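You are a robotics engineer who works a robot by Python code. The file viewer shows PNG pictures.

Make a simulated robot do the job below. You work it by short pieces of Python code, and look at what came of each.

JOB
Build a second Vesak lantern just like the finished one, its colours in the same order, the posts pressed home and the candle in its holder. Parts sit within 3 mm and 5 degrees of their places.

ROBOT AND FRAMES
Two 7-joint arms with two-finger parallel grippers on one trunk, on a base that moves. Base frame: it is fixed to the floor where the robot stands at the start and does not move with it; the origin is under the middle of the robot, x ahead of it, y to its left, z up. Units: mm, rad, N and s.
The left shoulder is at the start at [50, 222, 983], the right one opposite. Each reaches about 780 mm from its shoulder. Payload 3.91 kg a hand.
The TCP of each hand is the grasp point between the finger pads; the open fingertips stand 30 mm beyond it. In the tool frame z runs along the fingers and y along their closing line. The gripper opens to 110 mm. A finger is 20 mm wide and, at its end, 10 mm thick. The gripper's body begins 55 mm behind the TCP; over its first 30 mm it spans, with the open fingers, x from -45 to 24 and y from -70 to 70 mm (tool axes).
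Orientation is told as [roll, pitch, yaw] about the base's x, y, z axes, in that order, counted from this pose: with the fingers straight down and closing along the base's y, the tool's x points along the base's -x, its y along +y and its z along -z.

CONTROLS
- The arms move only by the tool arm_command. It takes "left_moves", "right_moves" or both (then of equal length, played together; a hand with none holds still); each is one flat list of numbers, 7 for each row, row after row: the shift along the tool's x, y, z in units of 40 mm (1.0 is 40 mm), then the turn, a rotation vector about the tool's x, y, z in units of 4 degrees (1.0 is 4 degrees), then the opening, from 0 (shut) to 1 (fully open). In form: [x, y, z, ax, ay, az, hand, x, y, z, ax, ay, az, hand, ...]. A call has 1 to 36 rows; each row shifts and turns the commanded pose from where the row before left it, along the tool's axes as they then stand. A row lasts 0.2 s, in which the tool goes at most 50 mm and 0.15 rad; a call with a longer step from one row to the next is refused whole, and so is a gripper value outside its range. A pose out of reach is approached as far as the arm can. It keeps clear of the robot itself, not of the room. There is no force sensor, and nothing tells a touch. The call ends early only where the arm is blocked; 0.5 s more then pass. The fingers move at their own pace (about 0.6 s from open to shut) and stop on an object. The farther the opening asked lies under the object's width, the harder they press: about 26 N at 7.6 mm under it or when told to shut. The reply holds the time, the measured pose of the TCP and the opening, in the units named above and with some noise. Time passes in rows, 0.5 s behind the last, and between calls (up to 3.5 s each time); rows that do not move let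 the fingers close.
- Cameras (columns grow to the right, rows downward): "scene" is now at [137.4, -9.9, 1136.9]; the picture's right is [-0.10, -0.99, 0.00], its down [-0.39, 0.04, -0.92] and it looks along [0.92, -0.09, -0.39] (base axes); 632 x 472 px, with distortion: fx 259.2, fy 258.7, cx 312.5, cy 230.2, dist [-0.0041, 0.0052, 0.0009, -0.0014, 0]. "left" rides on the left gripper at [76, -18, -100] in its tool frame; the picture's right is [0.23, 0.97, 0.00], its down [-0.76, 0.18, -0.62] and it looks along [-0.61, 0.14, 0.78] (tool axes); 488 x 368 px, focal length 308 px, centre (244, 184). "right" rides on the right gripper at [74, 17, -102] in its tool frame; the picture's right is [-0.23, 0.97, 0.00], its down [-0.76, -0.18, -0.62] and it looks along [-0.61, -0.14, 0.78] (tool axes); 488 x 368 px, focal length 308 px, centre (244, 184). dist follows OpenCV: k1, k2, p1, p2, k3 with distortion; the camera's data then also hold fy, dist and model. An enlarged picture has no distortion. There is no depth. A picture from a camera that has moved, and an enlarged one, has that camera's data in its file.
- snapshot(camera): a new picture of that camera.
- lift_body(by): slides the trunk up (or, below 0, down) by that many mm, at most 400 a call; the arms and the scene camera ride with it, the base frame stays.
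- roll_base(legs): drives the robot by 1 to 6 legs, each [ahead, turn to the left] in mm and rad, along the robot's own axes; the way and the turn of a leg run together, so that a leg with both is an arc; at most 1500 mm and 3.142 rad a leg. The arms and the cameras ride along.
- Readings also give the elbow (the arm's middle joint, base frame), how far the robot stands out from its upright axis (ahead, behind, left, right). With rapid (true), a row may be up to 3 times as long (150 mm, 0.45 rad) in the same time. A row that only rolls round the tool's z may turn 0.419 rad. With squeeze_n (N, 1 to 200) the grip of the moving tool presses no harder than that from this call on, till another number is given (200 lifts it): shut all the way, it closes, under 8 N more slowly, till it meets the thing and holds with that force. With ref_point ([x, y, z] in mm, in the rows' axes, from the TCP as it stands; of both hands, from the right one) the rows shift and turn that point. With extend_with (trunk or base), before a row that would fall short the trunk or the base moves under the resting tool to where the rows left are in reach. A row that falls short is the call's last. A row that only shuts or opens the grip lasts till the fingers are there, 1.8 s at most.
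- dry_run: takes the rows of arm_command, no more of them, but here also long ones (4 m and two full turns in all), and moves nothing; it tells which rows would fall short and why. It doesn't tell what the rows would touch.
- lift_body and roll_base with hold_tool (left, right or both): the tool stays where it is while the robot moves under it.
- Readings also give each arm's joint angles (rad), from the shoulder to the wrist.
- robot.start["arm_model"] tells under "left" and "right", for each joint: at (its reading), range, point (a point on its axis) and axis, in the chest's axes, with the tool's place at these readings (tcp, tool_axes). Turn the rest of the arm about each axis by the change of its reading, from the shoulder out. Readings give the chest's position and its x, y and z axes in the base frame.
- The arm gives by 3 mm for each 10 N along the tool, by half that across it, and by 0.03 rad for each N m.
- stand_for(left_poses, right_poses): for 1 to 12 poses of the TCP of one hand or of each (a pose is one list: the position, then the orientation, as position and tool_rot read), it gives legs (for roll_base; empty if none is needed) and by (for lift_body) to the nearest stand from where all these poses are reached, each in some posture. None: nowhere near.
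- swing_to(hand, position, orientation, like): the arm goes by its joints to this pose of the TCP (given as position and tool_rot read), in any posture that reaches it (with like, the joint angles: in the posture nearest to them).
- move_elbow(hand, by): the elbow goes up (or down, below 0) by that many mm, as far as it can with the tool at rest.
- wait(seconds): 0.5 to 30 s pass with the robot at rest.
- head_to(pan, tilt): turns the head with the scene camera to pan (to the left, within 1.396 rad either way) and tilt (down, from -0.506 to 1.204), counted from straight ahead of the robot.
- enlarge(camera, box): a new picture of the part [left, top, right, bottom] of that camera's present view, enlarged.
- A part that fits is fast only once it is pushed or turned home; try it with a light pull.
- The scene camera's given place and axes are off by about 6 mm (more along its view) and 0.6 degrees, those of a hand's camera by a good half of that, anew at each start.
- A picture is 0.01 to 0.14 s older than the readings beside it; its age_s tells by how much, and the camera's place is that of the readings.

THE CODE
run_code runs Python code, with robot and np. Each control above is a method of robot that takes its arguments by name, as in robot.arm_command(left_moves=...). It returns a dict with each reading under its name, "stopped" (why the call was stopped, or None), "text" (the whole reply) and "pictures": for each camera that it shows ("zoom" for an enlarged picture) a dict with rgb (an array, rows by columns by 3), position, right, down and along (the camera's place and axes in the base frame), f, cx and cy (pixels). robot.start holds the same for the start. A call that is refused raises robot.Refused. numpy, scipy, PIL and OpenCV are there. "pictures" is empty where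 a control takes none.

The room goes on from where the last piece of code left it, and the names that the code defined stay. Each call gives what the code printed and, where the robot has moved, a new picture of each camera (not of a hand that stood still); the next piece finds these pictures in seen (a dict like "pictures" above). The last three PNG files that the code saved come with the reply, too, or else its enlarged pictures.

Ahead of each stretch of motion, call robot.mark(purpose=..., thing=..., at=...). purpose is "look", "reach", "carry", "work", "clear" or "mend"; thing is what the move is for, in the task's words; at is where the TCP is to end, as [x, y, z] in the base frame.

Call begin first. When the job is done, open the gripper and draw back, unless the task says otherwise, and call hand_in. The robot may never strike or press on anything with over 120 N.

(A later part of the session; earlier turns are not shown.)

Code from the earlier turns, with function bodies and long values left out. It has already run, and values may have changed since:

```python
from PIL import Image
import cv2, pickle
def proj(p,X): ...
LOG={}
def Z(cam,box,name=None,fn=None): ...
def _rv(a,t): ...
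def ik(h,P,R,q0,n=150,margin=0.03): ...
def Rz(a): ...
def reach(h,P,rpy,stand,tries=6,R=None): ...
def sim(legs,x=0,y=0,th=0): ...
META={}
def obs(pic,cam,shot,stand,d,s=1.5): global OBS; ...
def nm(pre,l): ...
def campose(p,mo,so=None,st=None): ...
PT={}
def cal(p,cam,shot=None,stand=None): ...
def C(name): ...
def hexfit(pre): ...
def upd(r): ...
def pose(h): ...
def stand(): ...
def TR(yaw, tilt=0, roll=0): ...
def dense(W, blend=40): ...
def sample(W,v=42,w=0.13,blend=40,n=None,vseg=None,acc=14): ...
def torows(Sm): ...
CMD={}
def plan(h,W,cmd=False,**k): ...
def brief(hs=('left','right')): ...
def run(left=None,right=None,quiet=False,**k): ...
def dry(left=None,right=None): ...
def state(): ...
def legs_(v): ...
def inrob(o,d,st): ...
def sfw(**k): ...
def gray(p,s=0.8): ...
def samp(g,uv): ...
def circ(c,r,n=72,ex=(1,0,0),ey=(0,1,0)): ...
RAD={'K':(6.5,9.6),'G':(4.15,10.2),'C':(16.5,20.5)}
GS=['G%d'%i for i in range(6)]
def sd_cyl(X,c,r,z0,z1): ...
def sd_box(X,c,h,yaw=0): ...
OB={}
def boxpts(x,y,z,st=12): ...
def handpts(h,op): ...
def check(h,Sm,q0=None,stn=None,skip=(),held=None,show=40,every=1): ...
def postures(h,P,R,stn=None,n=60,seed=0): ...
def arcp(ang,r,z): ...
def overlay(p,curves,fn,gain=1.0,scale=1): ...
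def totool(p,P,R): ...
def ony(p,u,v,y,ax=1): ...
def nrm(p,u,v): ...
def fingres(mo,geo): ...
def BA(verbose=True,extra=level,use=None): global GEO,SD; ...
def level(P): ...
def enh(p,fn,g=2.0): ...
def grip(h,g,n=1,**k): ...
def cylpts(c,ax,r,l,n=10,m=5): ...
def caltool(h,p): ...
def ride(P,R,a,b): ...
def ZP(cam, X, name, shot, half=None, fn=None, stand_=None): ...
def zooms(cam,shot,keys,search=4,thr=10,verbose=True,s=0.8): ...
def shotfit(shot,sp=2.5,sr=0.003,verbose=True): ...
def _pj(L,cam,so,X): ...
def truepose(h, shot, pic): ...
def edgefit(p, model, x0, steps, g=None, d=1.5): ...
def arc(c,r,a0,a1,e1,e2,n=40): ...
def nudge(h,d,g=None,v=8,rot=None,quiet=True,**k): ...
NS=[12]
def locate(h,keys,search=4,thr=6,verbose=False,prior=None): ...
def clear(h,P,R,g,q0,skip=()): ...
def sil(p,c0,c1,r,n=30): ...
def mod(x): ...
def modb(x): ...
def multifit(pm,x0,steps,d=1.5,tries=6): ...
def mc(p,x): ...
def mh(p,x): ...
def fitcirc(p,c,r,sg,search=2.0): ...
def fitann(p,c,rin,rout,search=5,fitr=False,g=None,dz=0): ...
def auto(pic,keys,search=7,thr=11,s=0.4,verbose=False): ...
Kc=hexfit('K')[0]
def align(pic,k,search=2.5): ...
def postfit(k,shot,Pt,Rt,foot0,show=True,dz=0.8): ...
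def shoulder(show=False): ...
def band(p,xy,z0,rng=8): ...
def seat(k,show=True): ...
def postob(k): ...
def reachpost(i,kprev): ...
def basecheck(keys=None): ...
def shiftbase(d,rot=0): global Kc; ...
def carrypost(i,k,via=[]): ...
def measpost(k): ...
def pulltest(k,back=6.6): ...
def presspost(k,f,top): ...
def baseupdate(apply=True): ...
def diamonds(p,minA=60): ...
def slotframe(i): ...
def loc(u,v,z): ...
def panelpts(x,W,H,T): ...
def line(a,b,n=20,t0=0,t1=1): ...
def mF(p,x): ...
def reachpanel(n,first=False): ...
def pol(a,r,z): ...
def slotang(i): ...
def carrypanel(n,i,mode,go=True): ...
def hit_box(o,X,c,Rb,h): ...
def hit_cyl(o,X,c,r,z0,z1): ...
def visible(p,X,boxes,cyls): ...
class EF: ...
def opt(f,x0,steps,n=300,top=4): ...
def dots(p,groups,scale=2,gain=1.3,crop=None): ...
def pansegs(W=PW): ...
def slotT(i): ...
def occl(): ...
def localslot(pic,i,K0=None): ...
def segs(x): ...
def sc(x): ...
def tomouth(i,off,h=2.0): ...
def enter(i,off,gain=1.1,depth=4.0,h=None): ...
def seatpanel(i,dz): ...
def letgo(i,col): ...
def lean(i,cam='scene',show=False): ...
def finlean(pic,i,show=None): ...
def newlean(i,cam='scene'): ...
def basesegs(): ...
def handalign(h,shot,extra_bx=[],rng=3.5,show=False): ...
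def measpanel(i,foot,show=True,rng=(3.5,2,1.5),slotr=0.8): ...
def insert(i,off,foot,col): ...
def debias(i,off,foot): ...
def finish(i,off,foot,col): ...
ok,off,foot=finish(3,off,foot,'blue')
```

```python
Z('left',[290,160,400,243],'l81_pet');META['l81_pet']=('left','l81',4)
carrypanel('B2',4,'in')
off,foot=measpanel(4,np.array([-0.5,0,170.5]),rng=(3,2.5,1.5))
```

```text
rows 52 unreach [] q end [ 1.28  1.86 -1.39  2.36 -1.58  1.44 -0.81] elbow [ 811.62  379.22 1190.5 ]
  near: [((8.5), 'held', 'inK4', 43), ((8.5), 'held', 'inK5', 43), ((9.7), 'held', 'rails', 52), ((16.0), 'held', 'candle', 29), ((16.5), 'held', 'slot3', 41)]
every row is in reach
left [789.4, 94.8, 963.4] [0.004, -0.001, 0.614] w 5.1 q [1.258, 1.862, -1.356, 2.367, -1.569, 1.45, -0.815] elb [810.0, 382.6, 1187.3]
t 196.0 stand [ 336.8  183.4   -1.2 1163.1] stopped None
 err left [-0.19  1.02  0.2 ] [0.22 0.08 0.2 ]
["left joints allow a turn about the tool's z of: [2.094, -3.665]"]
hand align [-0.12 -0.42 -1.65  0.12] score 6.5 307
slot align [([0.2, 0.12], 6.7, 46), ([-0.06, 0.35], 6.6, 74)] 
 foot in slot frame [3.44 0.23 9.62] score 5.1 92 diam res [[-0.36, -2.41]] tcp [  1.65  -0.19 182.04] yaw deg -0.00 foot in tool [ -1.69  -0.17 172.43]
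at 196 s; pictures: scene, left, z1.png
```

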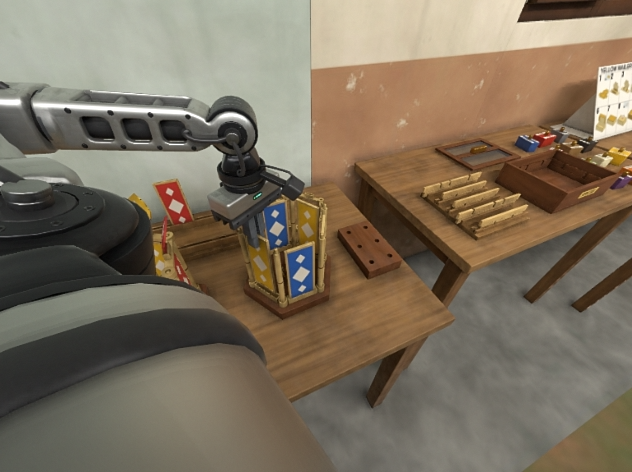

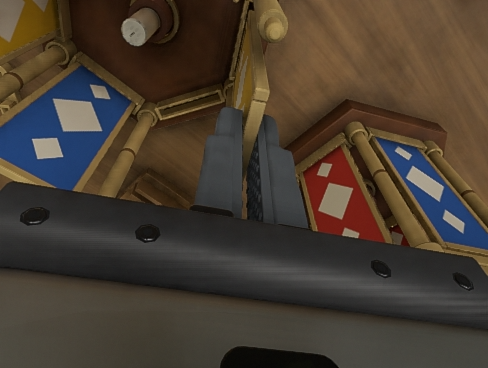

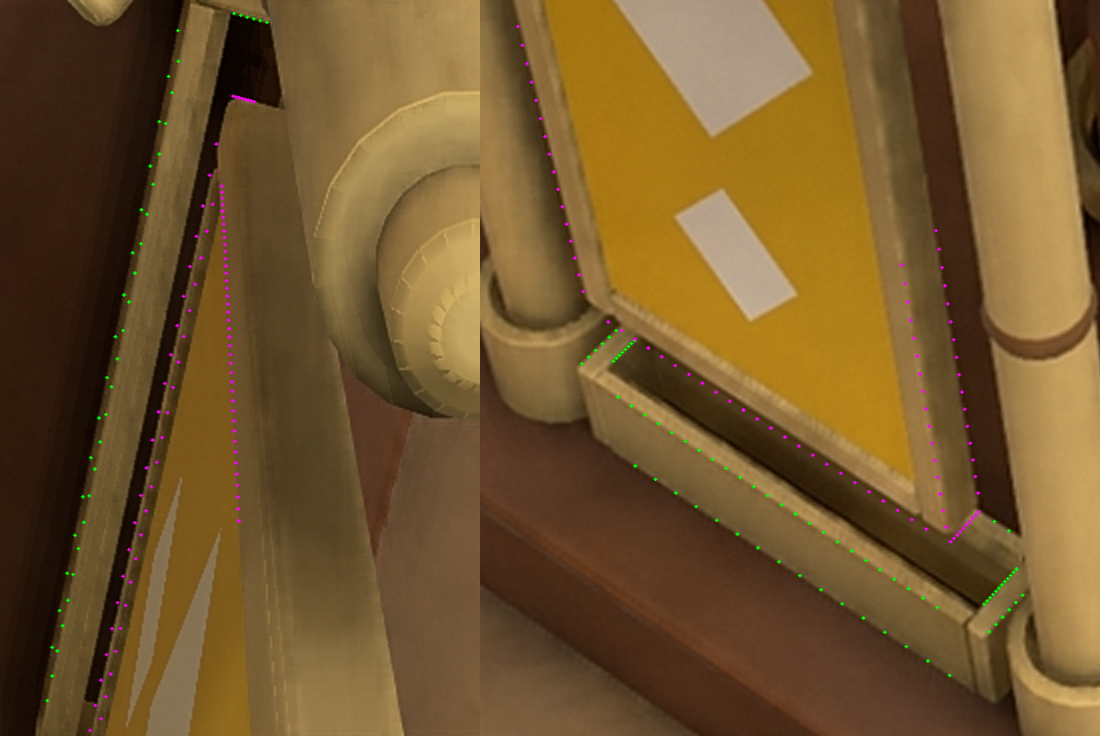

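```python
_dia=diamonds
def diamonds(p,minA=60):
    out=[]
    for c,V in _dia(p,minA):
        d=np.linalg.norm(V-c,axis=1)
        if abs(d[0]-d[2])<0.12*(d[0]+d[2])/2 and abs(d[1]-d[3])<0.12*(d[1]+d[3])/2: out.append((c,V))
    return out
ok,off,foot=finish(4,np.array([3.3,0.2,11.5]),np.array([-1.8,-0.1,170.6]),'yellow')
if ok:
    reachpanel('B1');newlean(4);newlean(3)
```

```text
hand align [ 0.1  -0.72 -1.31  0.1 ] score 6.2 270
slot align [([0.31, -0.48], 5.0, 43), ([-0.08, 0.46], 5.2, 65)] 
 foot in slot frame [-0.25  0.47  3.71] score 4.8 91 diam res [[-0.7, 0.23]] tcp [ -1.9   -0.17 173.72] yaw deg -0.06 foot in tool [ -1.34  -0.29 170.02]
left [788.9, 92.1, 946.3] [0.006, 0.001, 0.612] w 5.1 q [1.227, 1.838, -1.391, 2.356, -1.611, 1.405, -0.798] elb [815.4, 375.8, 1187.2]
t 197.8 stand [ 336.8  183.5   -1.2 1163.1] stopped None
 err left [1.37 0.78 0.81] [0.25 0.24 0.09]
["left joints allow a turn about the tool's z of: [2.094, -3.665]"]
lag 1.2
left [787.0, 93.0, 936.7] [0.001, 0.001, 0.61] w 5.1 q [1.206, 1.834, -1.417, 2.358, -1.646, 1.365, -0.791] elb [815.3, 372.2, 1185.3]
t 198.5 stand [ 336.6  183.6   -1.2 1163.2] stopped None
 err left [-0.53  1.68  1.81] [ 0.01  0.08 -0.03]
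["left joints allow a turn about the tool's z of: [2.094, -3.665]"]
foot z 766.7
left width 24.0 stopped None
rows 19 unreach [] q end [ 1.2   1.68 -1.53  0.79 -1.3   1.36 -1.25] elbow [ 835.67  335.77 1168.64]
  near: [((4.3), 'fing', 'slot4', 0), ((5.8), 'fing', 'panB1', 19)]
every row is in reach
left [1113.0, 276.5, 926.8] [0.0, -0.002, 1.607] w 29.0 q [1.199, 1.676, -1.545, 0.778, -1.295, 1.361, -1.262] elb [836.8, 333.0, 1168.4]
t 203.8 stand [ 338.   183.6   -1.2 1166.9] stopped None
 err left [0.  0.5 1.8] [ 0.11  0.   -0.1 ]
["left joints allow a turn about the tool's z of: [1.745, -4.189]"]
new 4 [(81.7, -0.6, 1.1), (131, -0.8, 1.8)]
new 3 [(32.4, 0.1, -0.5), (81.7, 0.2, -0.3), (131, 0.2, -0.3)]
at 204 s; pictures: scene, left, z1.png
```

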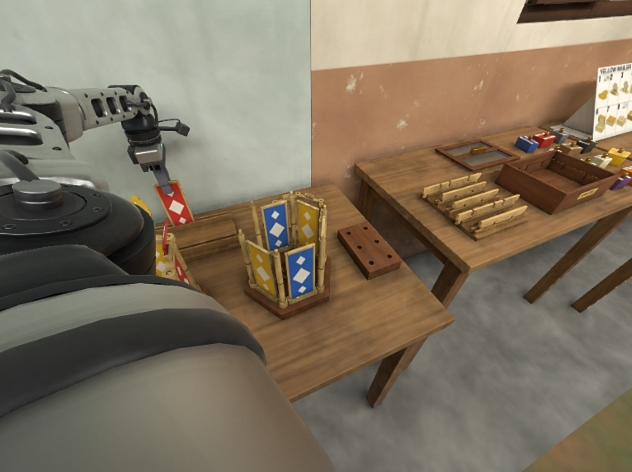

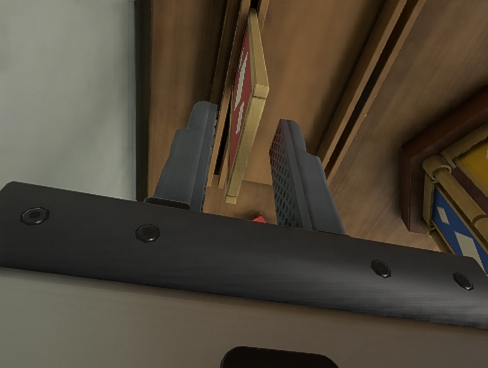

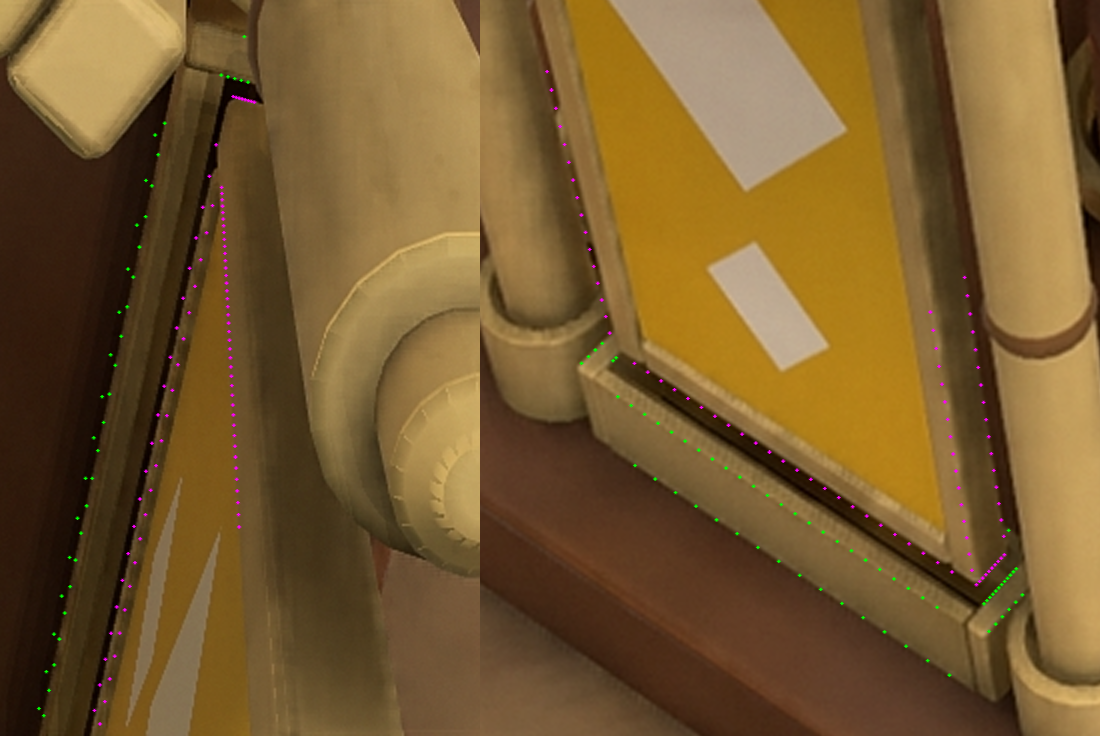

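```python
grip('left',0.0)
carrypanel('B1',5,'side',go=False)
```

```text
left width 5.2 stopped None
rows 34 unreach [] q end [ 1.19  1.87 -1.32  2.09 -1.53  1.41  1.  ] elbow [ 811.18  380.   1197.31]
  near: [((7.5), 'held', 'inK0', 31), ((8.8), 'held', 'inK5', 34), ((9.7), 'held', 'rails', 34), ((21.3), 'held', 'slot0', 34), ((21.3), 'held', 'slot4', 34)]
every row is in reach
at 204 s; pictures: scene, left
```

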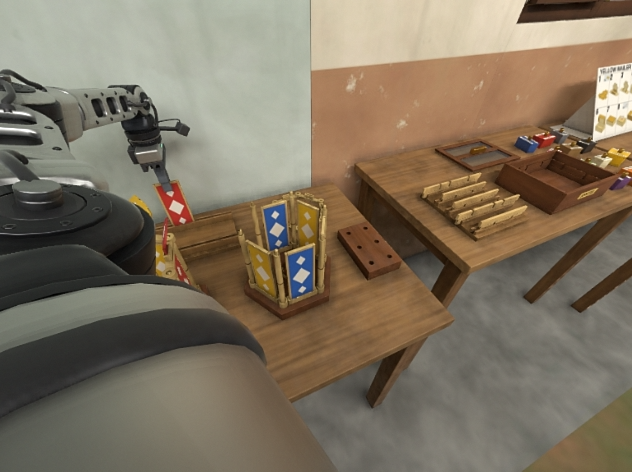

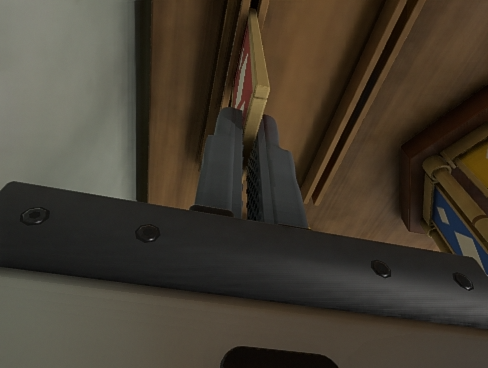

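```python
carrypanel('B1',5,'side')
off,foot=measpanel(5,np.array([0.,0,172.]),rng=(3,2.5,1.5))
```

```text
rows 34 unreach [] q end [ 1.19  1.87 -1.32  2.09 -1.53  1.41  1.  ] elbow [ 811.18  380.   1197.31]
  near: [((7.5), 'held', 'inK0', 31), ((8.8), 'held', 'inK5', 34), ((9.7), 'held', 'rails', 34), ((21.3), 'held', 'slot0', 34), ((21.3), 'held', 'slot4', 34)]
every row is in reach
left [870.3, 99.7, 963.1] [0.003, 0.0, 2.701] w 5.2 q [1.26, 1.869, -1.37, 2.091, -1.539, 1.438, 0.991] elb [808.5, 383.4, 1187.2]
t 208.3 stand [ 336.2  183.    -1.2 1165.4] stopped None
 err left [ 1.3  -1.02 -0.1 ] [-0.16  0.07 -0.24]
["left joints allow a turn about the tool's z of: [4.014, -1.92]"]
hand align [ 0.21  0.46 -0.3   0.03] score 5.9 247
slot align [([0.06, 0.44], 5.6, 48), ([0.0, 0.0], 0.0, 0)] 
 foot in slot frame [2.38 0.49 9.81] score 7.1 93 diam res [] tcp [  1.41   0.55 181.92] yaw deg -0.24 foot in tool [  0.82  -0.79 172.11]
at 208 s; pictures: scene, left, z1.png
```

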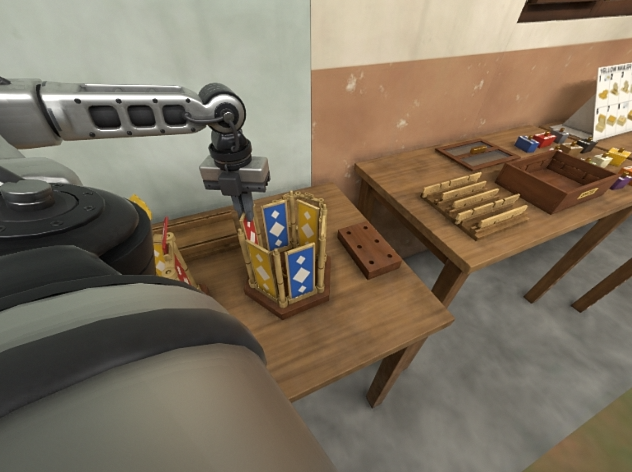

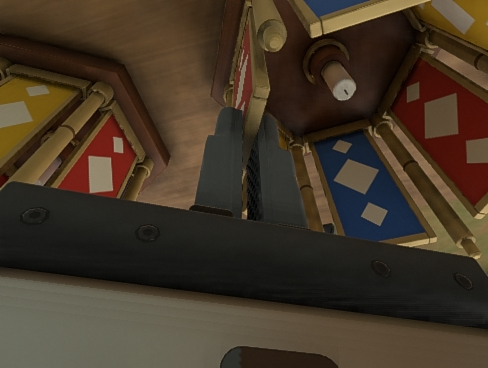

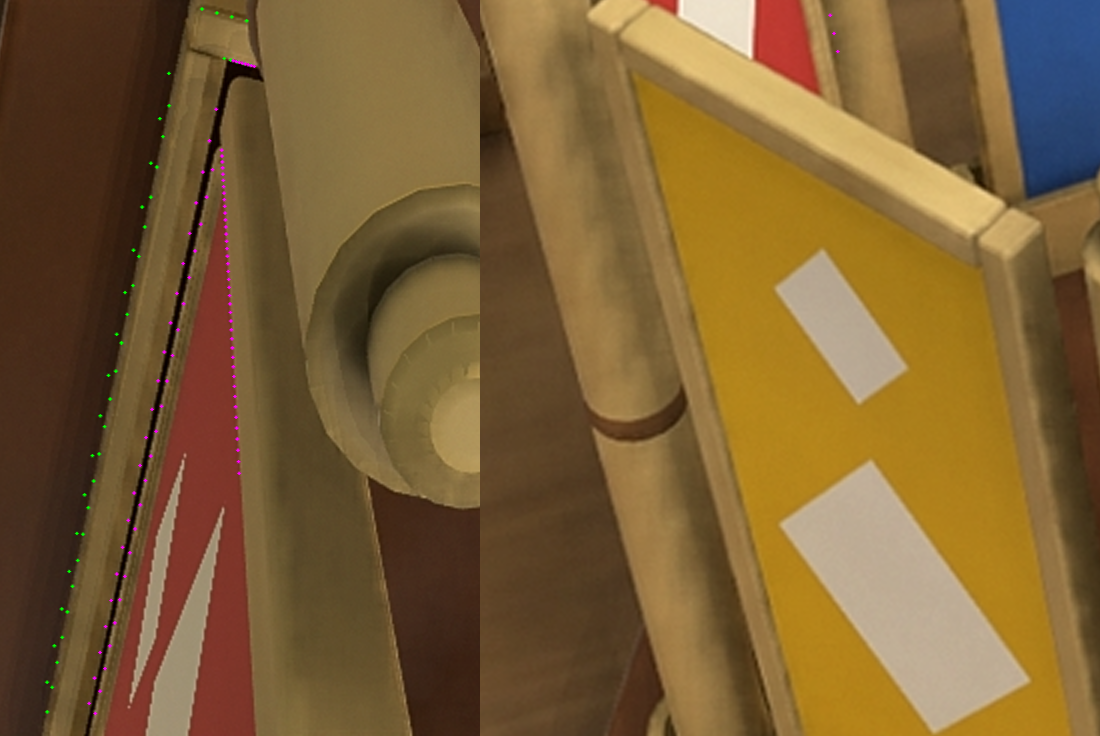

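```python
foot=np.array([0.0,-0.1,172.1])
tomouth(5,np.array([1.5,-0.35,9.9]),2.5)
off,foot2=measpanel(5,foot,rng=(0.3,1.2,.5))
```

```text
hand align [-0.88  0.94  0.13  0.04] score 5.5 246
slot align [([-0.08, 0.29], 5.1, 48), ([0.0, 0.0], 0.0, 0)] 
 foot in slot frame [0.03 0.09 2.21] score 4.7 93 diam res [] tcp [  0.15   0.51 174.38] yaw deg -0.21 foot in tool [ -0.09  -0.57 172.17]
at 209 s; pictures: scene, left, z1.png
```

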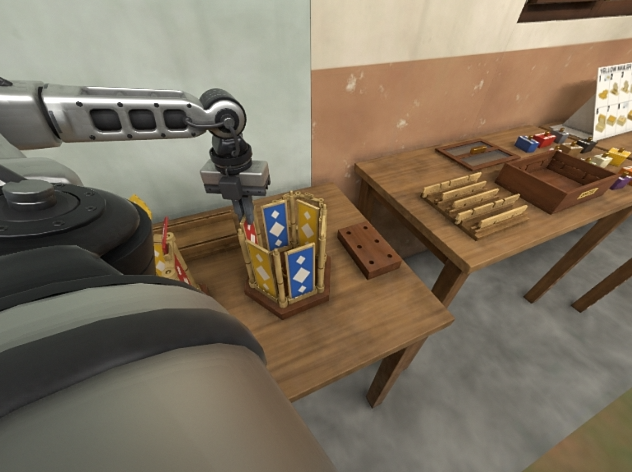

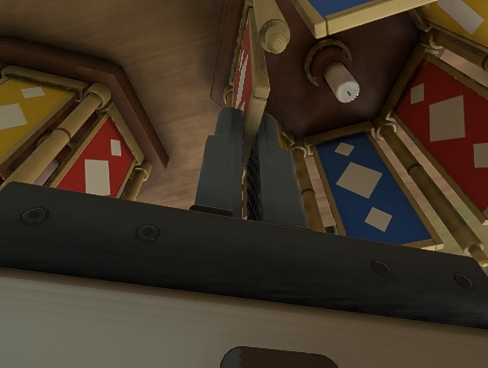

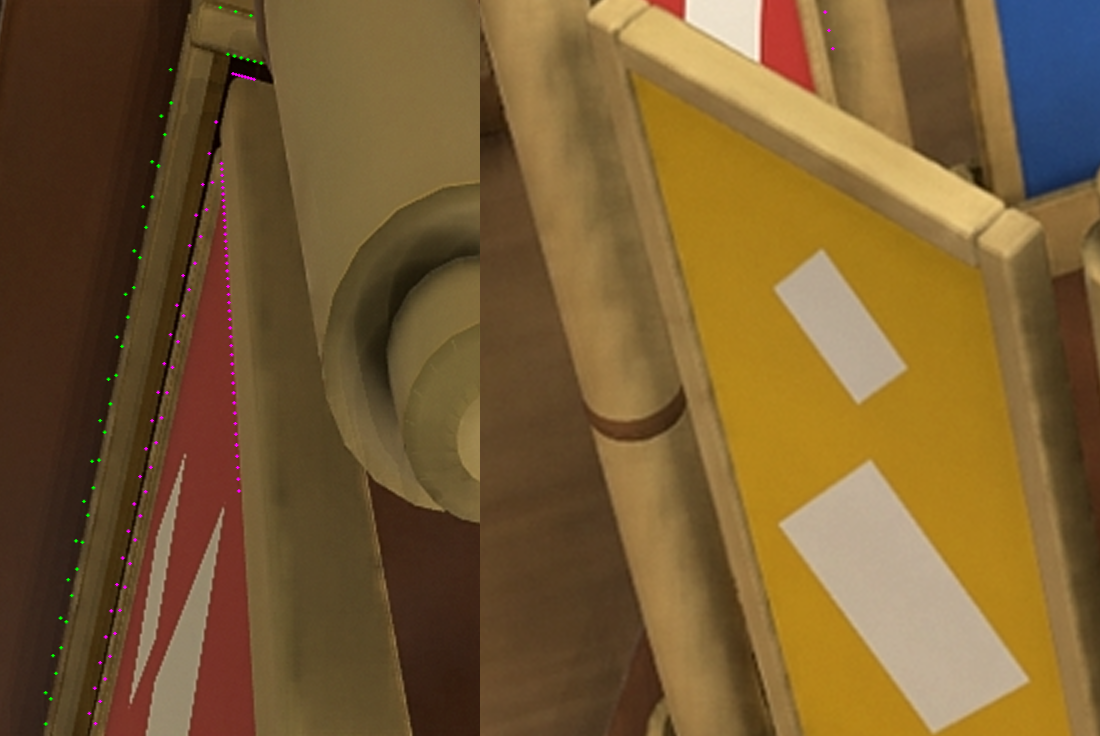

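```python
ok=insert(5,np.array([0,-0.3,2.3]),foot,'red')
for i in (0,1,3,4): newlean(i)
for i in (0,1,2,3,4): lean(i)
ZP('scene',np.vstack([circ(Kc,110),circ(Kc+[0,0,170],100)]),'s90_all','s90',fn='z1.png')
```

```text
left [868.7, 102.2, 949.7] [0.003, 0.0, 2.708] w 5.2 q [1.236, 1.864, -1.401, 2.093, -1.562, 1.389, 1.005] elb [811.1, 381.9, 1188.1]
t 210.1 stand [ 336.2  182.9   -1.2 1165.3] stopped None
 err left [0.78 0.26 1.2 ] [-0.16  0.07  0.16]
["left joints allow a turn about the tool's z of: [4.014, -1.92]"]
lag 0.8
left [869.0, 102.0, 938.7] [0.002, -0.003, 2.709] w 5.2 q [1.218, 1.857, -1.424, 2.087, -1.58, 1.354, 1.009] elb [812.2, 379.7, 1186.5]
t 210.9 stand [ 336.3  182.9   -1.2 1165.4] stopped None
 err left [1.08 0.06 0.8 ] [-0.03  0.2   0.21]
["left joints allow a turn about the tool's z of: [4.014, -1.92]"]
foot z 766.6
left width 24.2 stopped None
new 0 [(81.7, 0.1, -2.1), (131, 0.1, -3.7)]
new 1 [(131, 0.5, -0.2)]
new 3 [(32.4, 0.1, -0.3), (81.7, 0.2, -0.2), (131, 0.2, -0.2)]
new 4 [(32.4, -0.6, 0.0), (81.7, -0.9, 0.2), (131, -0.4, 0.0)]
slot 0 along 0.0 top lean -5.7 mm score 7.3 126
slot 1 along 0.7 top lean -1.0 mm score 7.3 126
slot 2 along 0.8 top lean -5.9 mm score 7.8 81
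slot 3 along 0.4 top lean 0.7 mm score 9.1 126
slot 4 along -1.0 top lean 0.9 mm score 6.4 126
at 212 s; pictures: scene, left, z1.png
```

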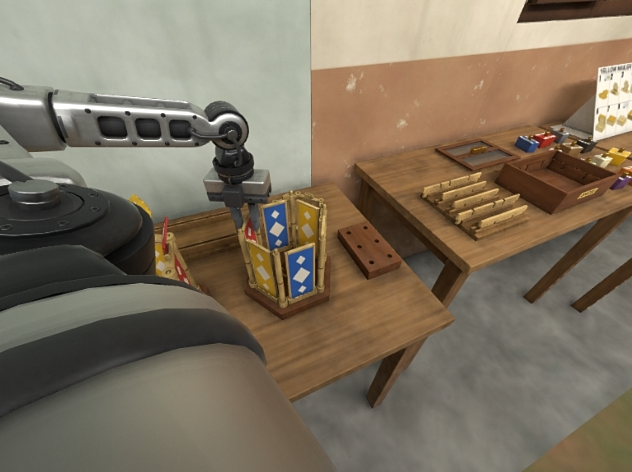

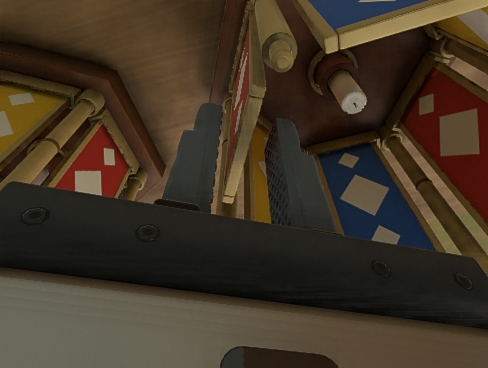

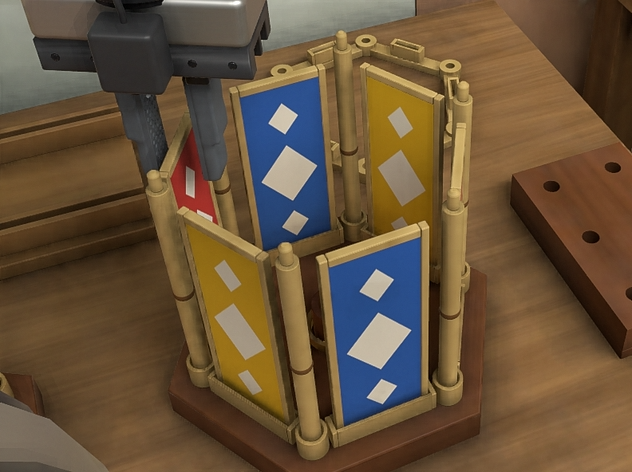

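```python
c,Rs=slotT(0);Pn,Rn=CMD['left'];R0s=TR(slotang(0)+np.pi/2);Ps=np.array([c[0]-1.0,c[1]-0.3,943.])
s=plan('left',[(Pn*[1,1,0]+[0,0,995],Rn,0.24,14),(Ps*[1,1,0]+[0,0,995],R0s,0.28,14),(Ps,R0s,0.26)],cmd=True,v=40,w=0.14,vseg=[25,None,22])
check('left',s,show=20)
robot.mark(purpose='mend',thing='the leaning blue panel',at=[float(x) for x in Ps])
run(left=s)
NS[0]+=1;sh='l%d'%NS[0];handalign('left',sh);Pt,Rt=truepose('left',sh,sh+'_w');o=(Pt-c)@Rs;print('tcp in slot frame',o)
```

```text
rows 14 unreach [] q end [ 1.22  1.6  -1.33  1.79 -1.59  1.46 -0.09] elbow [ 843.61  313.14 1166.14]
  near: [((4.4), 'fing', 'slot5', 0), ((6.3), 'fing', 'slot0', 14), ((17.0), 'fing', 'inK0', 6)]
left [914.0, 34.3, 943.2] [-0.004, 0.0, 1.659] w 28.9 q [1.194, 1.6, -1.314, 1.799, -1.59, 1.45, -0.082] elb [844.5, 313.6, 1166.7]
t 215.0 stand [ 336.8  183.    -1.2 1165.8] stopped None
 err left [ 0.27 -0.79  0.2 ] [ 0.02 -0.23  0.06]
["left joints allow a turn about the tool's z of: [2.793, -2.967]"]
hand align [ 0.46 -0.33  0.42 -0.04] score 4.9 214
tcp in slot frame [  0.35  -1.23 160.01]
at 215 s; pictures: scene, left, 670_zoom.png
```

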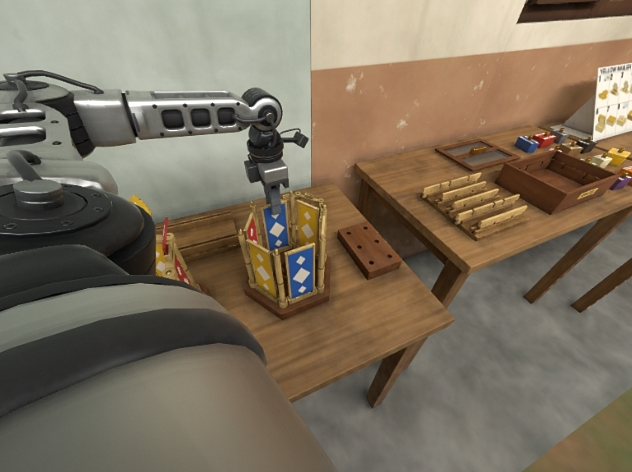

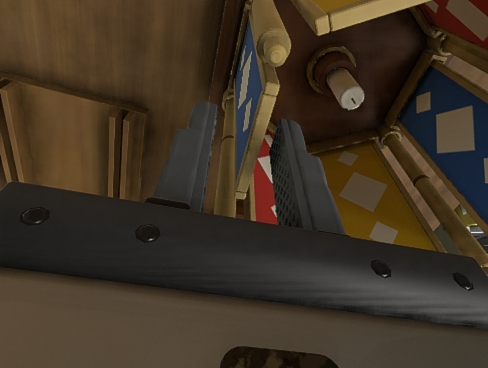

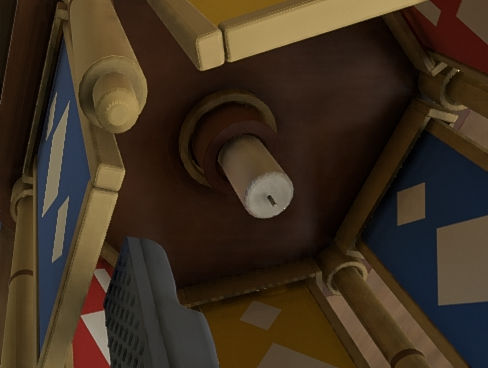

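```python
run(left=plan('left',[(CMD['left'][0]+Rs@[0,1.2,0],R0s,0.13)],cmd=True,v=2),quiet=True)
grip('left',0.0,squeeze_n=3)
grip('left',0.24,squeeze_n=200)
def hexside(pre,i):
    a,b=PT[pre+str(i)],PT[pre+str((i+1)%6)];c=(a+b)/2;t=(b-a)/np.linalg.norm(b-a);return c,t
cg,tg=hexside('G',4);yawg=np.arctan2(tg[1],tg[0]);print(cg,np.degrees(yawg))
Rg=TR(yawg);Pg=np.array([cg[0]-0.8,cg[1]-0.3,774.]);Pn=CMD['left'][0]
s=plan('left',[(Pn*[1,1,0]+[0,0,1000],R0s,0.26,15),([1035,-15,985],TR(1.1),0.3,45),(Pg+[0,0,45],Rg,0.3)],cmd=True,v=42,w=0.14,vseg=[25,None,None])
q=check('left',s,show=45);d=dry(left=s);q=check('left',sample([(Pg+[0,0,45],Rg,.3),(Pg,Rg,.3)]),q0=q,show=45)
```

```text
left width 5.6 stopped None
left width 26.5 stopped None
[1036.65  -15.35  751.38] 42.914447091260186
rows 13 unreach [] q end [ 1.04  1.11 -1.29  0.85 -1.61  1.27 -1.49] elbow [ 850.48  188.18 1095.34]
  near: [((6.0), 'fing', 'slot0', 0), ((25.3), 'fing', 'inK1', 5), ((25.5), 'upper', 'fin', 13), ((28.5), 'fore', 'fin', 13), ((29.0), 'fing', 'ring', 13), ((30.1), 'fing', 'inK0', 0), ((35.6), 'fing', 'slot1', 0), ((36.0), 'fing', 'slot5', 0), ((37.1), 'body', 'inK1', 11), ((37.2), 'body', 'slot0', 11)]
every row is in reach
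rows 4 unreach [] q end [ 0.97  1.02 -1.29  0.69 -1.58  1.18 -1.56] elbow [ 841.22  167.76 1072.82]
  near: [((-9.2), 'fing', 'ring', 3), ((3.3), 'fing', 'table', 4), ((16.9), 'upper', 'fin', 4), ((18.1), 'fore', 'inK0', 4), ((19.9), 'fore', 'fin', 4), ((30.0), 'fore', 'inK1', 4), ((31.0), 'fore', 'slot0', 4), ((37.9), 'body', 'slot0', 4), ((39.6), 'body', 'inK1', 0), ((43.4), 'fore', 'slot5', 4)]
at 218 s; pictures: scene
```

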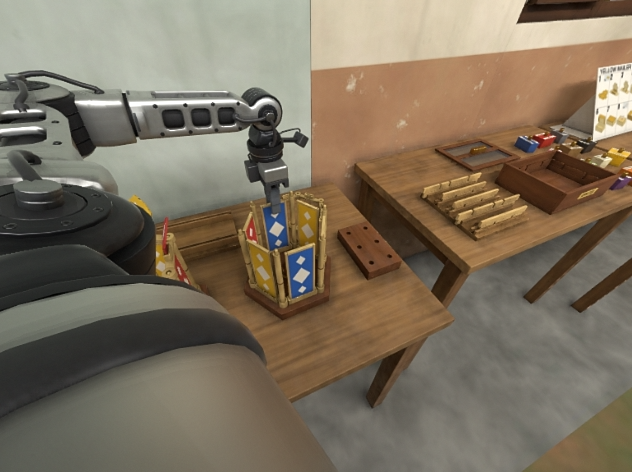

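```python
robot.mark(purpose='reach',thing='the top ring',at=[float(x) for x in Pg])
run(left=s)
Pt,Rt,shot=locate('left',GS,search=4,thr=8)
print((Pt-cg)@Rg)
newlean(0);newlean(1);newlean(3);newlean(4);newlean(5)
Z('left',[150,0,350,151],shot+'_r');META[shot+'_r']=('left',shot,4);Image.fromarray(cv2.resize(LOG[shot+'_r']['rgb'],None,fx=2,fy=2,interpolation=cv2.INTER_CUBIC)).save('z1.png')
```

```text
left [1036.3, -14.6, 818.6] [0.003, -0.001, 0.751] w 32.7 q [1.052, 1.11, -1.318, 0.838, -1.595, 1.265, -1.487] elb [849.4, 184.9, 1097.5]
t 220.7 stand [ 336.8  183.    -1.2 1167.3] stopped None
 err left [ 0.45  1.05 -0.4 ] [0.16 0.08 0.11]
["left joints allow a turn about the tool's z of: [1.396, -4.363]"]
l97 n 2 offset [ 0.07 -1.89 -0.62] mrad [-0.57 -0.1  -0.06] sd [0.49 0.67 0.63] rms 0.03
['G0', 'G5'] true [1036.95  -16.13  819.61] [ 0.01 -0.    0.75] read [1036.3  -14.6  818.6]
[  0.32  -0.77 -68.23]
new 0 [(81.7, 0.1, 0.4), (131, 0.0, 0.3)]
new 1 [(131, 0.5, 0.0)]
new 3 [(32.4, 0.1, -0.5), (81.7, 0.2, -0.4), (131, 0.2, -0.3)]
new 4 [(32.4, -0.5, 0.1), (81.7, -0.6, 0.1), (131, -0.8, 0.2)]
new 5 [(131, -0.4, 0.6)]
at 221 s; pictures: scene, left, z1.png
```

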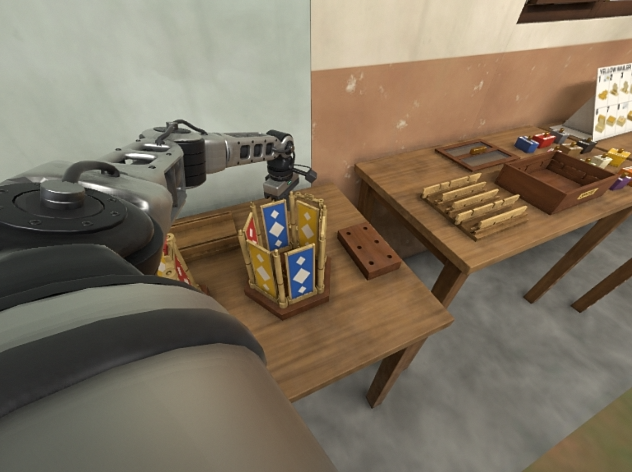

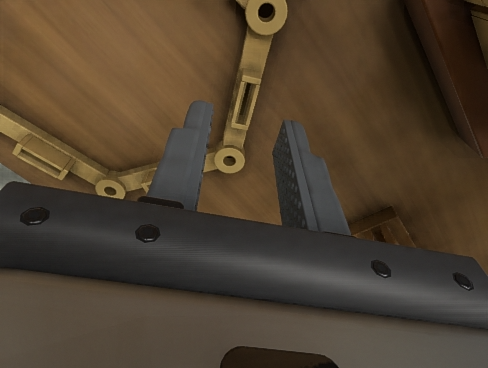

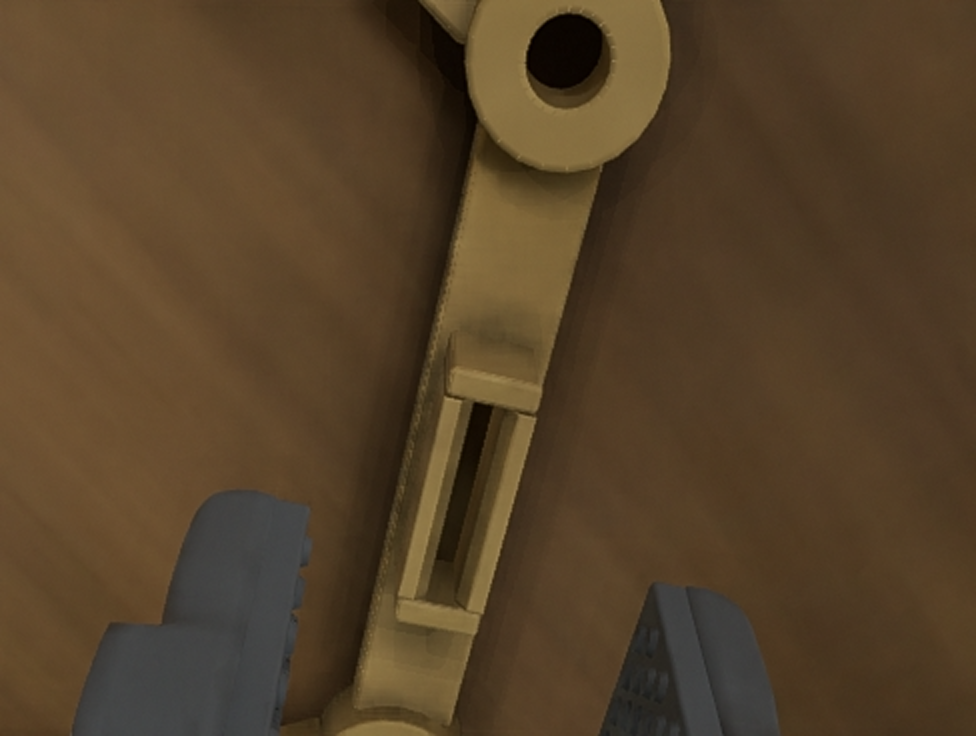

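```python
def gT(i):
    c,t=hexside('G',i);return c,np.c_[t,np.cross([0,0,1],t),[0,0,1]]
items=[(C(shot+'_r'),*gT(4))]+[(C('s11_ring'),*gT(i)) for i in (0,1,3,4)]+[(C('s3_ring'),*gT(i)) for i in (1,3,4)]+[(C('l5_ring'),*gT(i)) for i in (3,5)]
def fitgeom(segf,x0,steps,items):
    Es=[EF(p,segf(np.array(x0,float)),(c,R_),[],[],0.7) for p,c,R_ in items]
    def sc(x):
        L=np.vstack([line(np.array(a,float),np.array(b,float),n,.06,.94) for a,b,n,w in segf(x)]);tot=0
        for e,(p,c,R_) in zip(Es,items):
            if len(e.L)==len(L): e.L=L;tot+=e.score((c,R_),0.8)
        return tot
    x,v=opt(sc,x0,steps,300);sc(x);return x,Es
bs=lambda x:[((-12,s_*x[1],x[0]),(12,s_*x[1],x[0]),16,1) for s_ in (1,-1)]+[((s_*x[2],-5,x[0]),(s_*x[2],5,x[0]),10,1) for s_ in (1,-1)]+[((s_*x[3],-2,x[0]),(s_*x[3],2,x[0]),6,1) for s_ in (1,-1)]
xb,Eb=fitgeom(bs,[9.5,5.4,16.3,13.3],[2,.8,1,1],items);print('box top, half width, half length, inner half length',xb)
rs_=lambda x:[((u*20,s_*x[1],x[0]),(u*33,s_*x[1],x[0]),10,1) for s_ in (1,-1) for u in (1,-1)]
xr,Er=fitgeom(rs_,[-3,7],[2.5,.8],items);print('bar top, half width',xr)
p,c,R_=items[0];Image.fromarray(dots(p,[Eb[0].pts((c,R_)),Er[0].pts((c,R_))],2,1.5)).save('z1.png')
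p,c,R_=items[3];Image.fromarray(dots(p,[Eb[3].pts((c,R_)),Er[3].pts((c,R_))],4,1.2,(c,900,500))).save('z2.png')
```

```text
box top, half width, half length, inner half length [ 9.11  5.34 15.96 12.79]
bar top, half width [-4.16  6.95]
at 221 s; pictures: z1.png, z2.png
```

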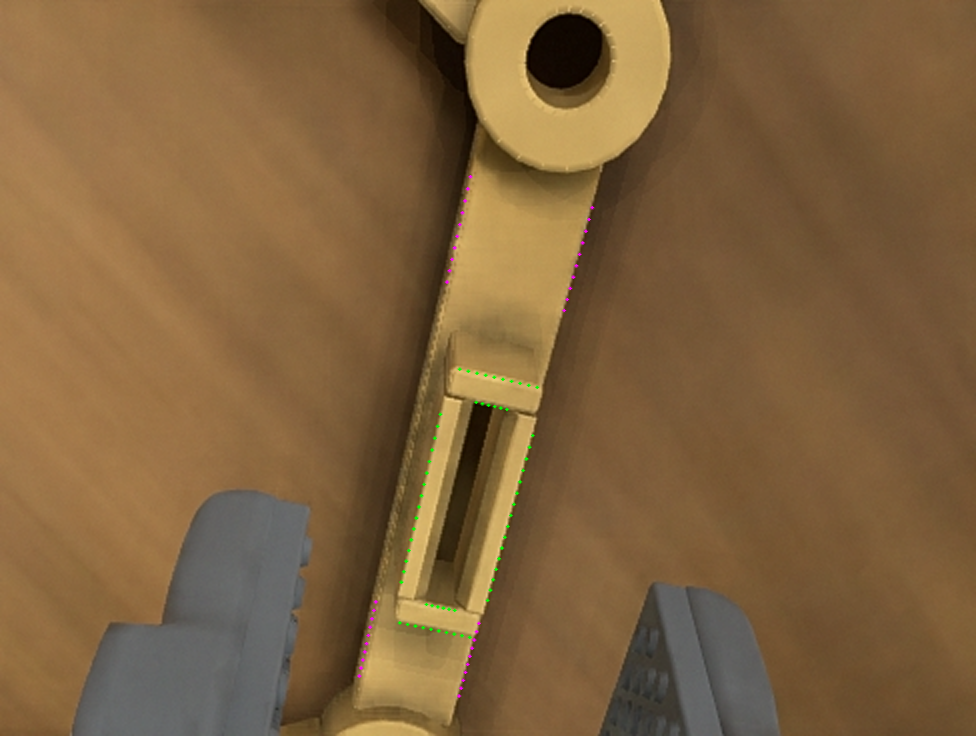

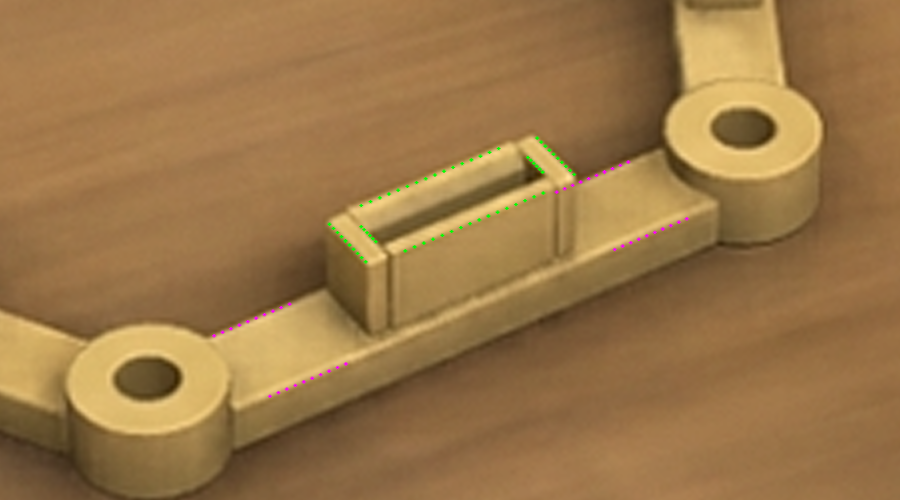

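```python
BOXZ,BOXW,BOXL,BOXI=9.1,5.35,16.0,12.8
nudge('left',np.array([cg[0],cg[1],779.2])-Pt,g=0.2,v=16)
NS[0]+=1;shot='l%d'%NS[0];Z('left',[170,20,330,141],shot+'_r');META[shot+'_r']=('left',shot,4)
got=zooms('left',shot,GS,search=4,thr=7,s=1.0);shotfit(shot);Pt,Rt=truepose('left',shot,shot+'_r');print(got,Pt,Pt-cg,pose('left')[0])
p=C(shot+'_r');c,R_=gT(4);L=np.vstack([line(np.array(a,float),np.array(b,float),n) for a,b,n,w in bs(xb)])
Image.fromarray(dots(p,[L@R_.T+c],2,1.5)).save('z1.png')
```

```text
l103_G0 G0 [-2.02 -2.45  0.  ] 0.5
l103_G5 G5 [0.18 0.75 0.  ] 10.2
l103 n 1 offset [ 0.01 -0.49 -0.33] mrad [-0.14  0.03 -0.05] sd [1.14 1.39 1.9 ] rms 0.01
['G5'] [1037.52  -15.2   778.7 ] [ 0.87  0.15 27.32] [1037.2  -14.1  779.3]
at 222 s; pictures: scene, left, z1.png
```

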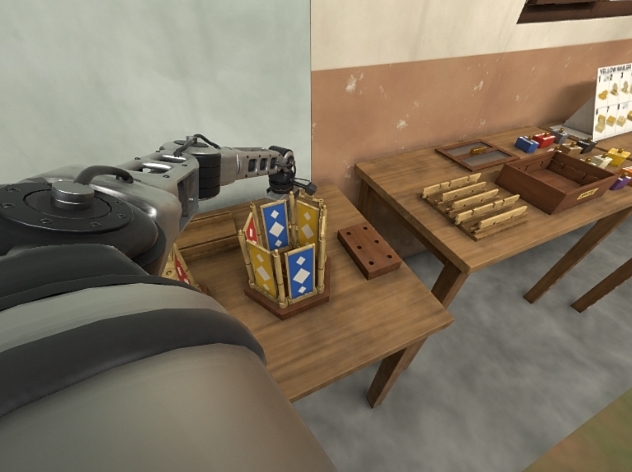

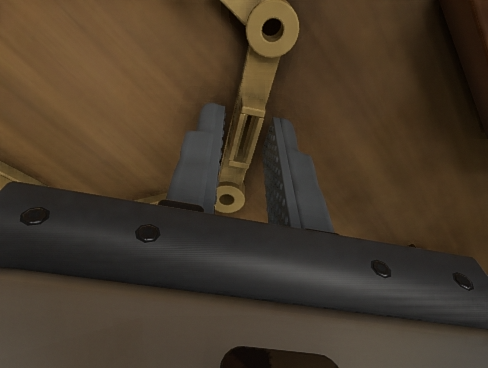

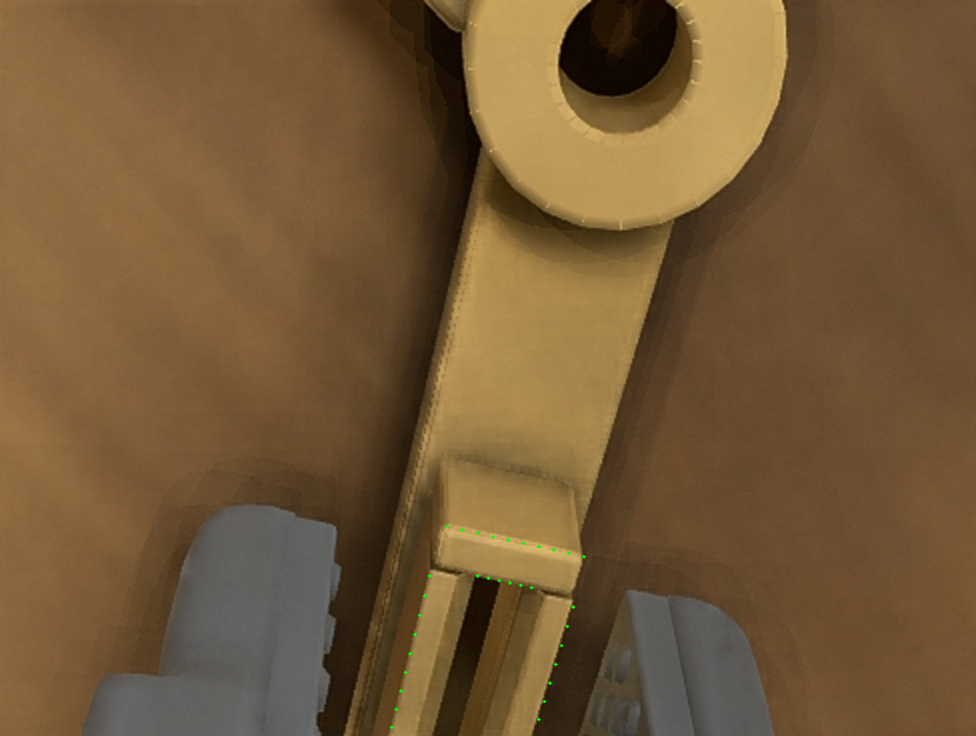

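```python
Z('left',[225,0,320,72],shot+'_G4');META[shot+'_G4']=('left',shot,4);p=C(shot+'_G4');c_,s_,_=fitann(p,PT['G4'],*RAD['G'],search=3,dz=.25);obs(shot+'_G4','left',shot,4,{'G4':tuple(proj(p,c_)[0])},1.5);print(c_-PT['G4'],s_)
shotfit(shot);Pt,Rt=truepose('left',shot,shot+'_r');print(Pt,Pt-cg)
if Pt[2]<778.6: nudge('left',[0,0,779.4-Pt[2]],v=2)
grip('left',0.0)
```

```text
[0.26 0.08 0.  ] 13.826785621529103
l103 n 2 offset [-0.27 -0.65  0.03] mrad [-0.19  0.13 -1.  ] sd [0.41 0.37 0.48] rms 0.09
[1037.29  -15.41  779.06] [ 0.63 -0.06 27.68]
left width 9.6 stopped None
at 223 s; pictures: scene, left, 703_zoom.png
```

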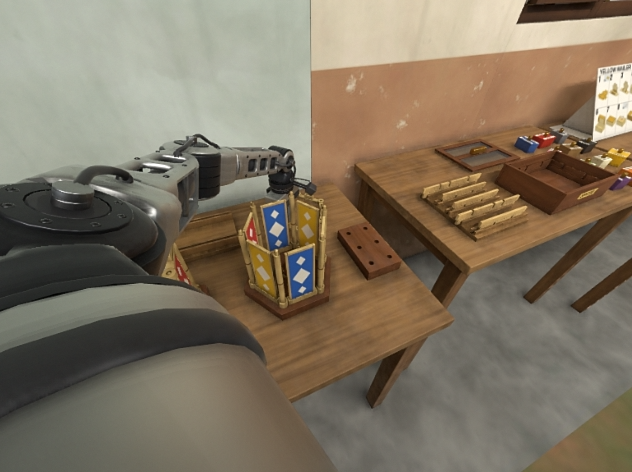

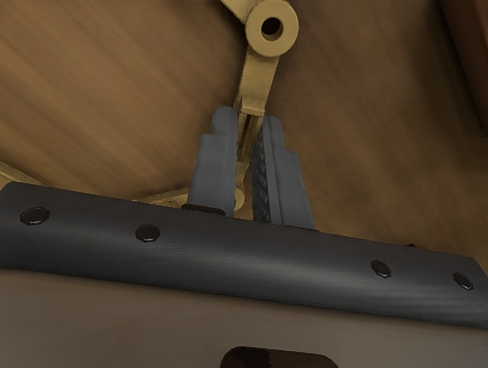

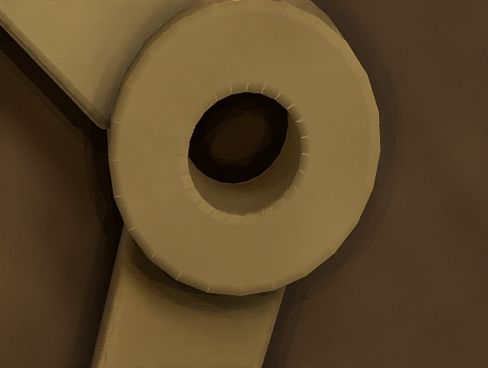

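```python
def pins(p,keys=range(6),z=936.6):
    out={}
    for i in keys:
        K=PT['K%d'%i]*[1,1,0]+[0,0,z]
        def m(p,x):
            c=K+[x[0],x[1],0];L,v,w=sil(p,c+[0,0,2],c+[0,0,7.5],3.55,8);L2,_,_=sil(p,c-[0,0,22],c-[0,0,1],6,12)
            return L+L2+[arc(c,5.85,0.2,np.pi-0.2,w,v,24),arc(c,3.55,0.2,np.pi-0.2,w,v,14)]
        x,sc=multifit([(p,m)],[0,0],[1.2,1.2],d=1.0,tries=8);out[i]=np.r_[x,sc]
    return out,m
ZP('scene',np.vstack([circ(Kc+[0,0,165],105),circ(Kc+[0,0,130],100)]),'s104_pins','s104');p=C('s104_pins');PI,m=pins(p)
for i in PI: print(i,PI[i])
cur_=[]
for i in range(6):
    K=PT['K%d'%i]*[1,1,0]+[PI[i][0],PI[i][1],936.6];cur_+=[circ(K,5.9),(K+[0,0,11])[None]]
overlay(p,cur_,'z2.png',scale=1.8)
baseupdate(False) if False else None
GT=np.array([(PT[k]-Pt)@Rt for k in GS]);print(GT)
heldg=np.vstack([line(GT[i],GT[(i+1)%6],10)+[0,0,dz] for i in range(6) for dz in (0,10.5,16)]);heldg=np.vstack([heldg+[a,b,0] for a,b in ((10,0),(-10,0),(0,10),(0,-10))])
del OB['ring']
c5,t5=hexside('K',5);yawp=np.arctan2(t5[1],t5[0]);Rq=TR(yawp);Pq=np.array([*(Kc-Rq@GT.mean(0))[:2],1006.]);print(np.degrees(yawp),Pq)
Pn=CMD['left'][0]
s=plan('left',[(Pn+[0,0,150],Rg,0,0),(Pn+[-8,8,255],TR(yawg-0.12),0,50),(Pq+[0,0,28],Rq,0,22),(Pq,Rq,0)],cmd=True,v=34,w=0.1,vseg=[30,None,None,12],acc=9)
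q=check('left',s,held=heldg,show=35,skip=['table']);d=dry(left=s)
```

```text
0 [1.11 0.29 4.75]
1 [0.98 0.27 5.89]
2 [ 1.42 -0.    5.76]
3 [-1.09  0.93  4.79]
4 [-1.22  0.55  6.28]
5 [-1.65  0.38  6.04]
[[ -91.35  -79.73   27.3 ]
 [ -45.07 -159.32   26.74]
 [  47.03 -159.03   26.62]
 [  92.79  -79.13   27.07]
 [  46.49    0.44   27.63]
 [ -45.57    0.19   27.73]]
-25.022750994155285 [ 869.55  100.12 1006.  ]
rows 24 unreach [] q end [ 1.37  1.86 -1.31  2.08 -1.49  1.6  -2.15] elbow [ 809.37  382.29 1185.37]
  near: [((14.3), 'held', 'inK0', 24), ((14.4), 'held', 'inK5', 24), ((14.6), 'held', 'inK1', 24), ((14.9), 'held', 'inK4', 24), ((15.2), 'held', 'inK2', 24), ((15.3), 'held', 'inK3', 24), ((18.7), 'upper', 'fin', 0), ((21.7), 'fore', 'fin', 0), ((22.2), 'fore', 'inK0', 0), ((32.3), 'held', 'slot0', 24), ((32.3), 'held', 'slot5', 24), ((32.4), 'held', 'slot4', 24)]
every row is in reach
at 223 s; pictures: scene, z2.png
```

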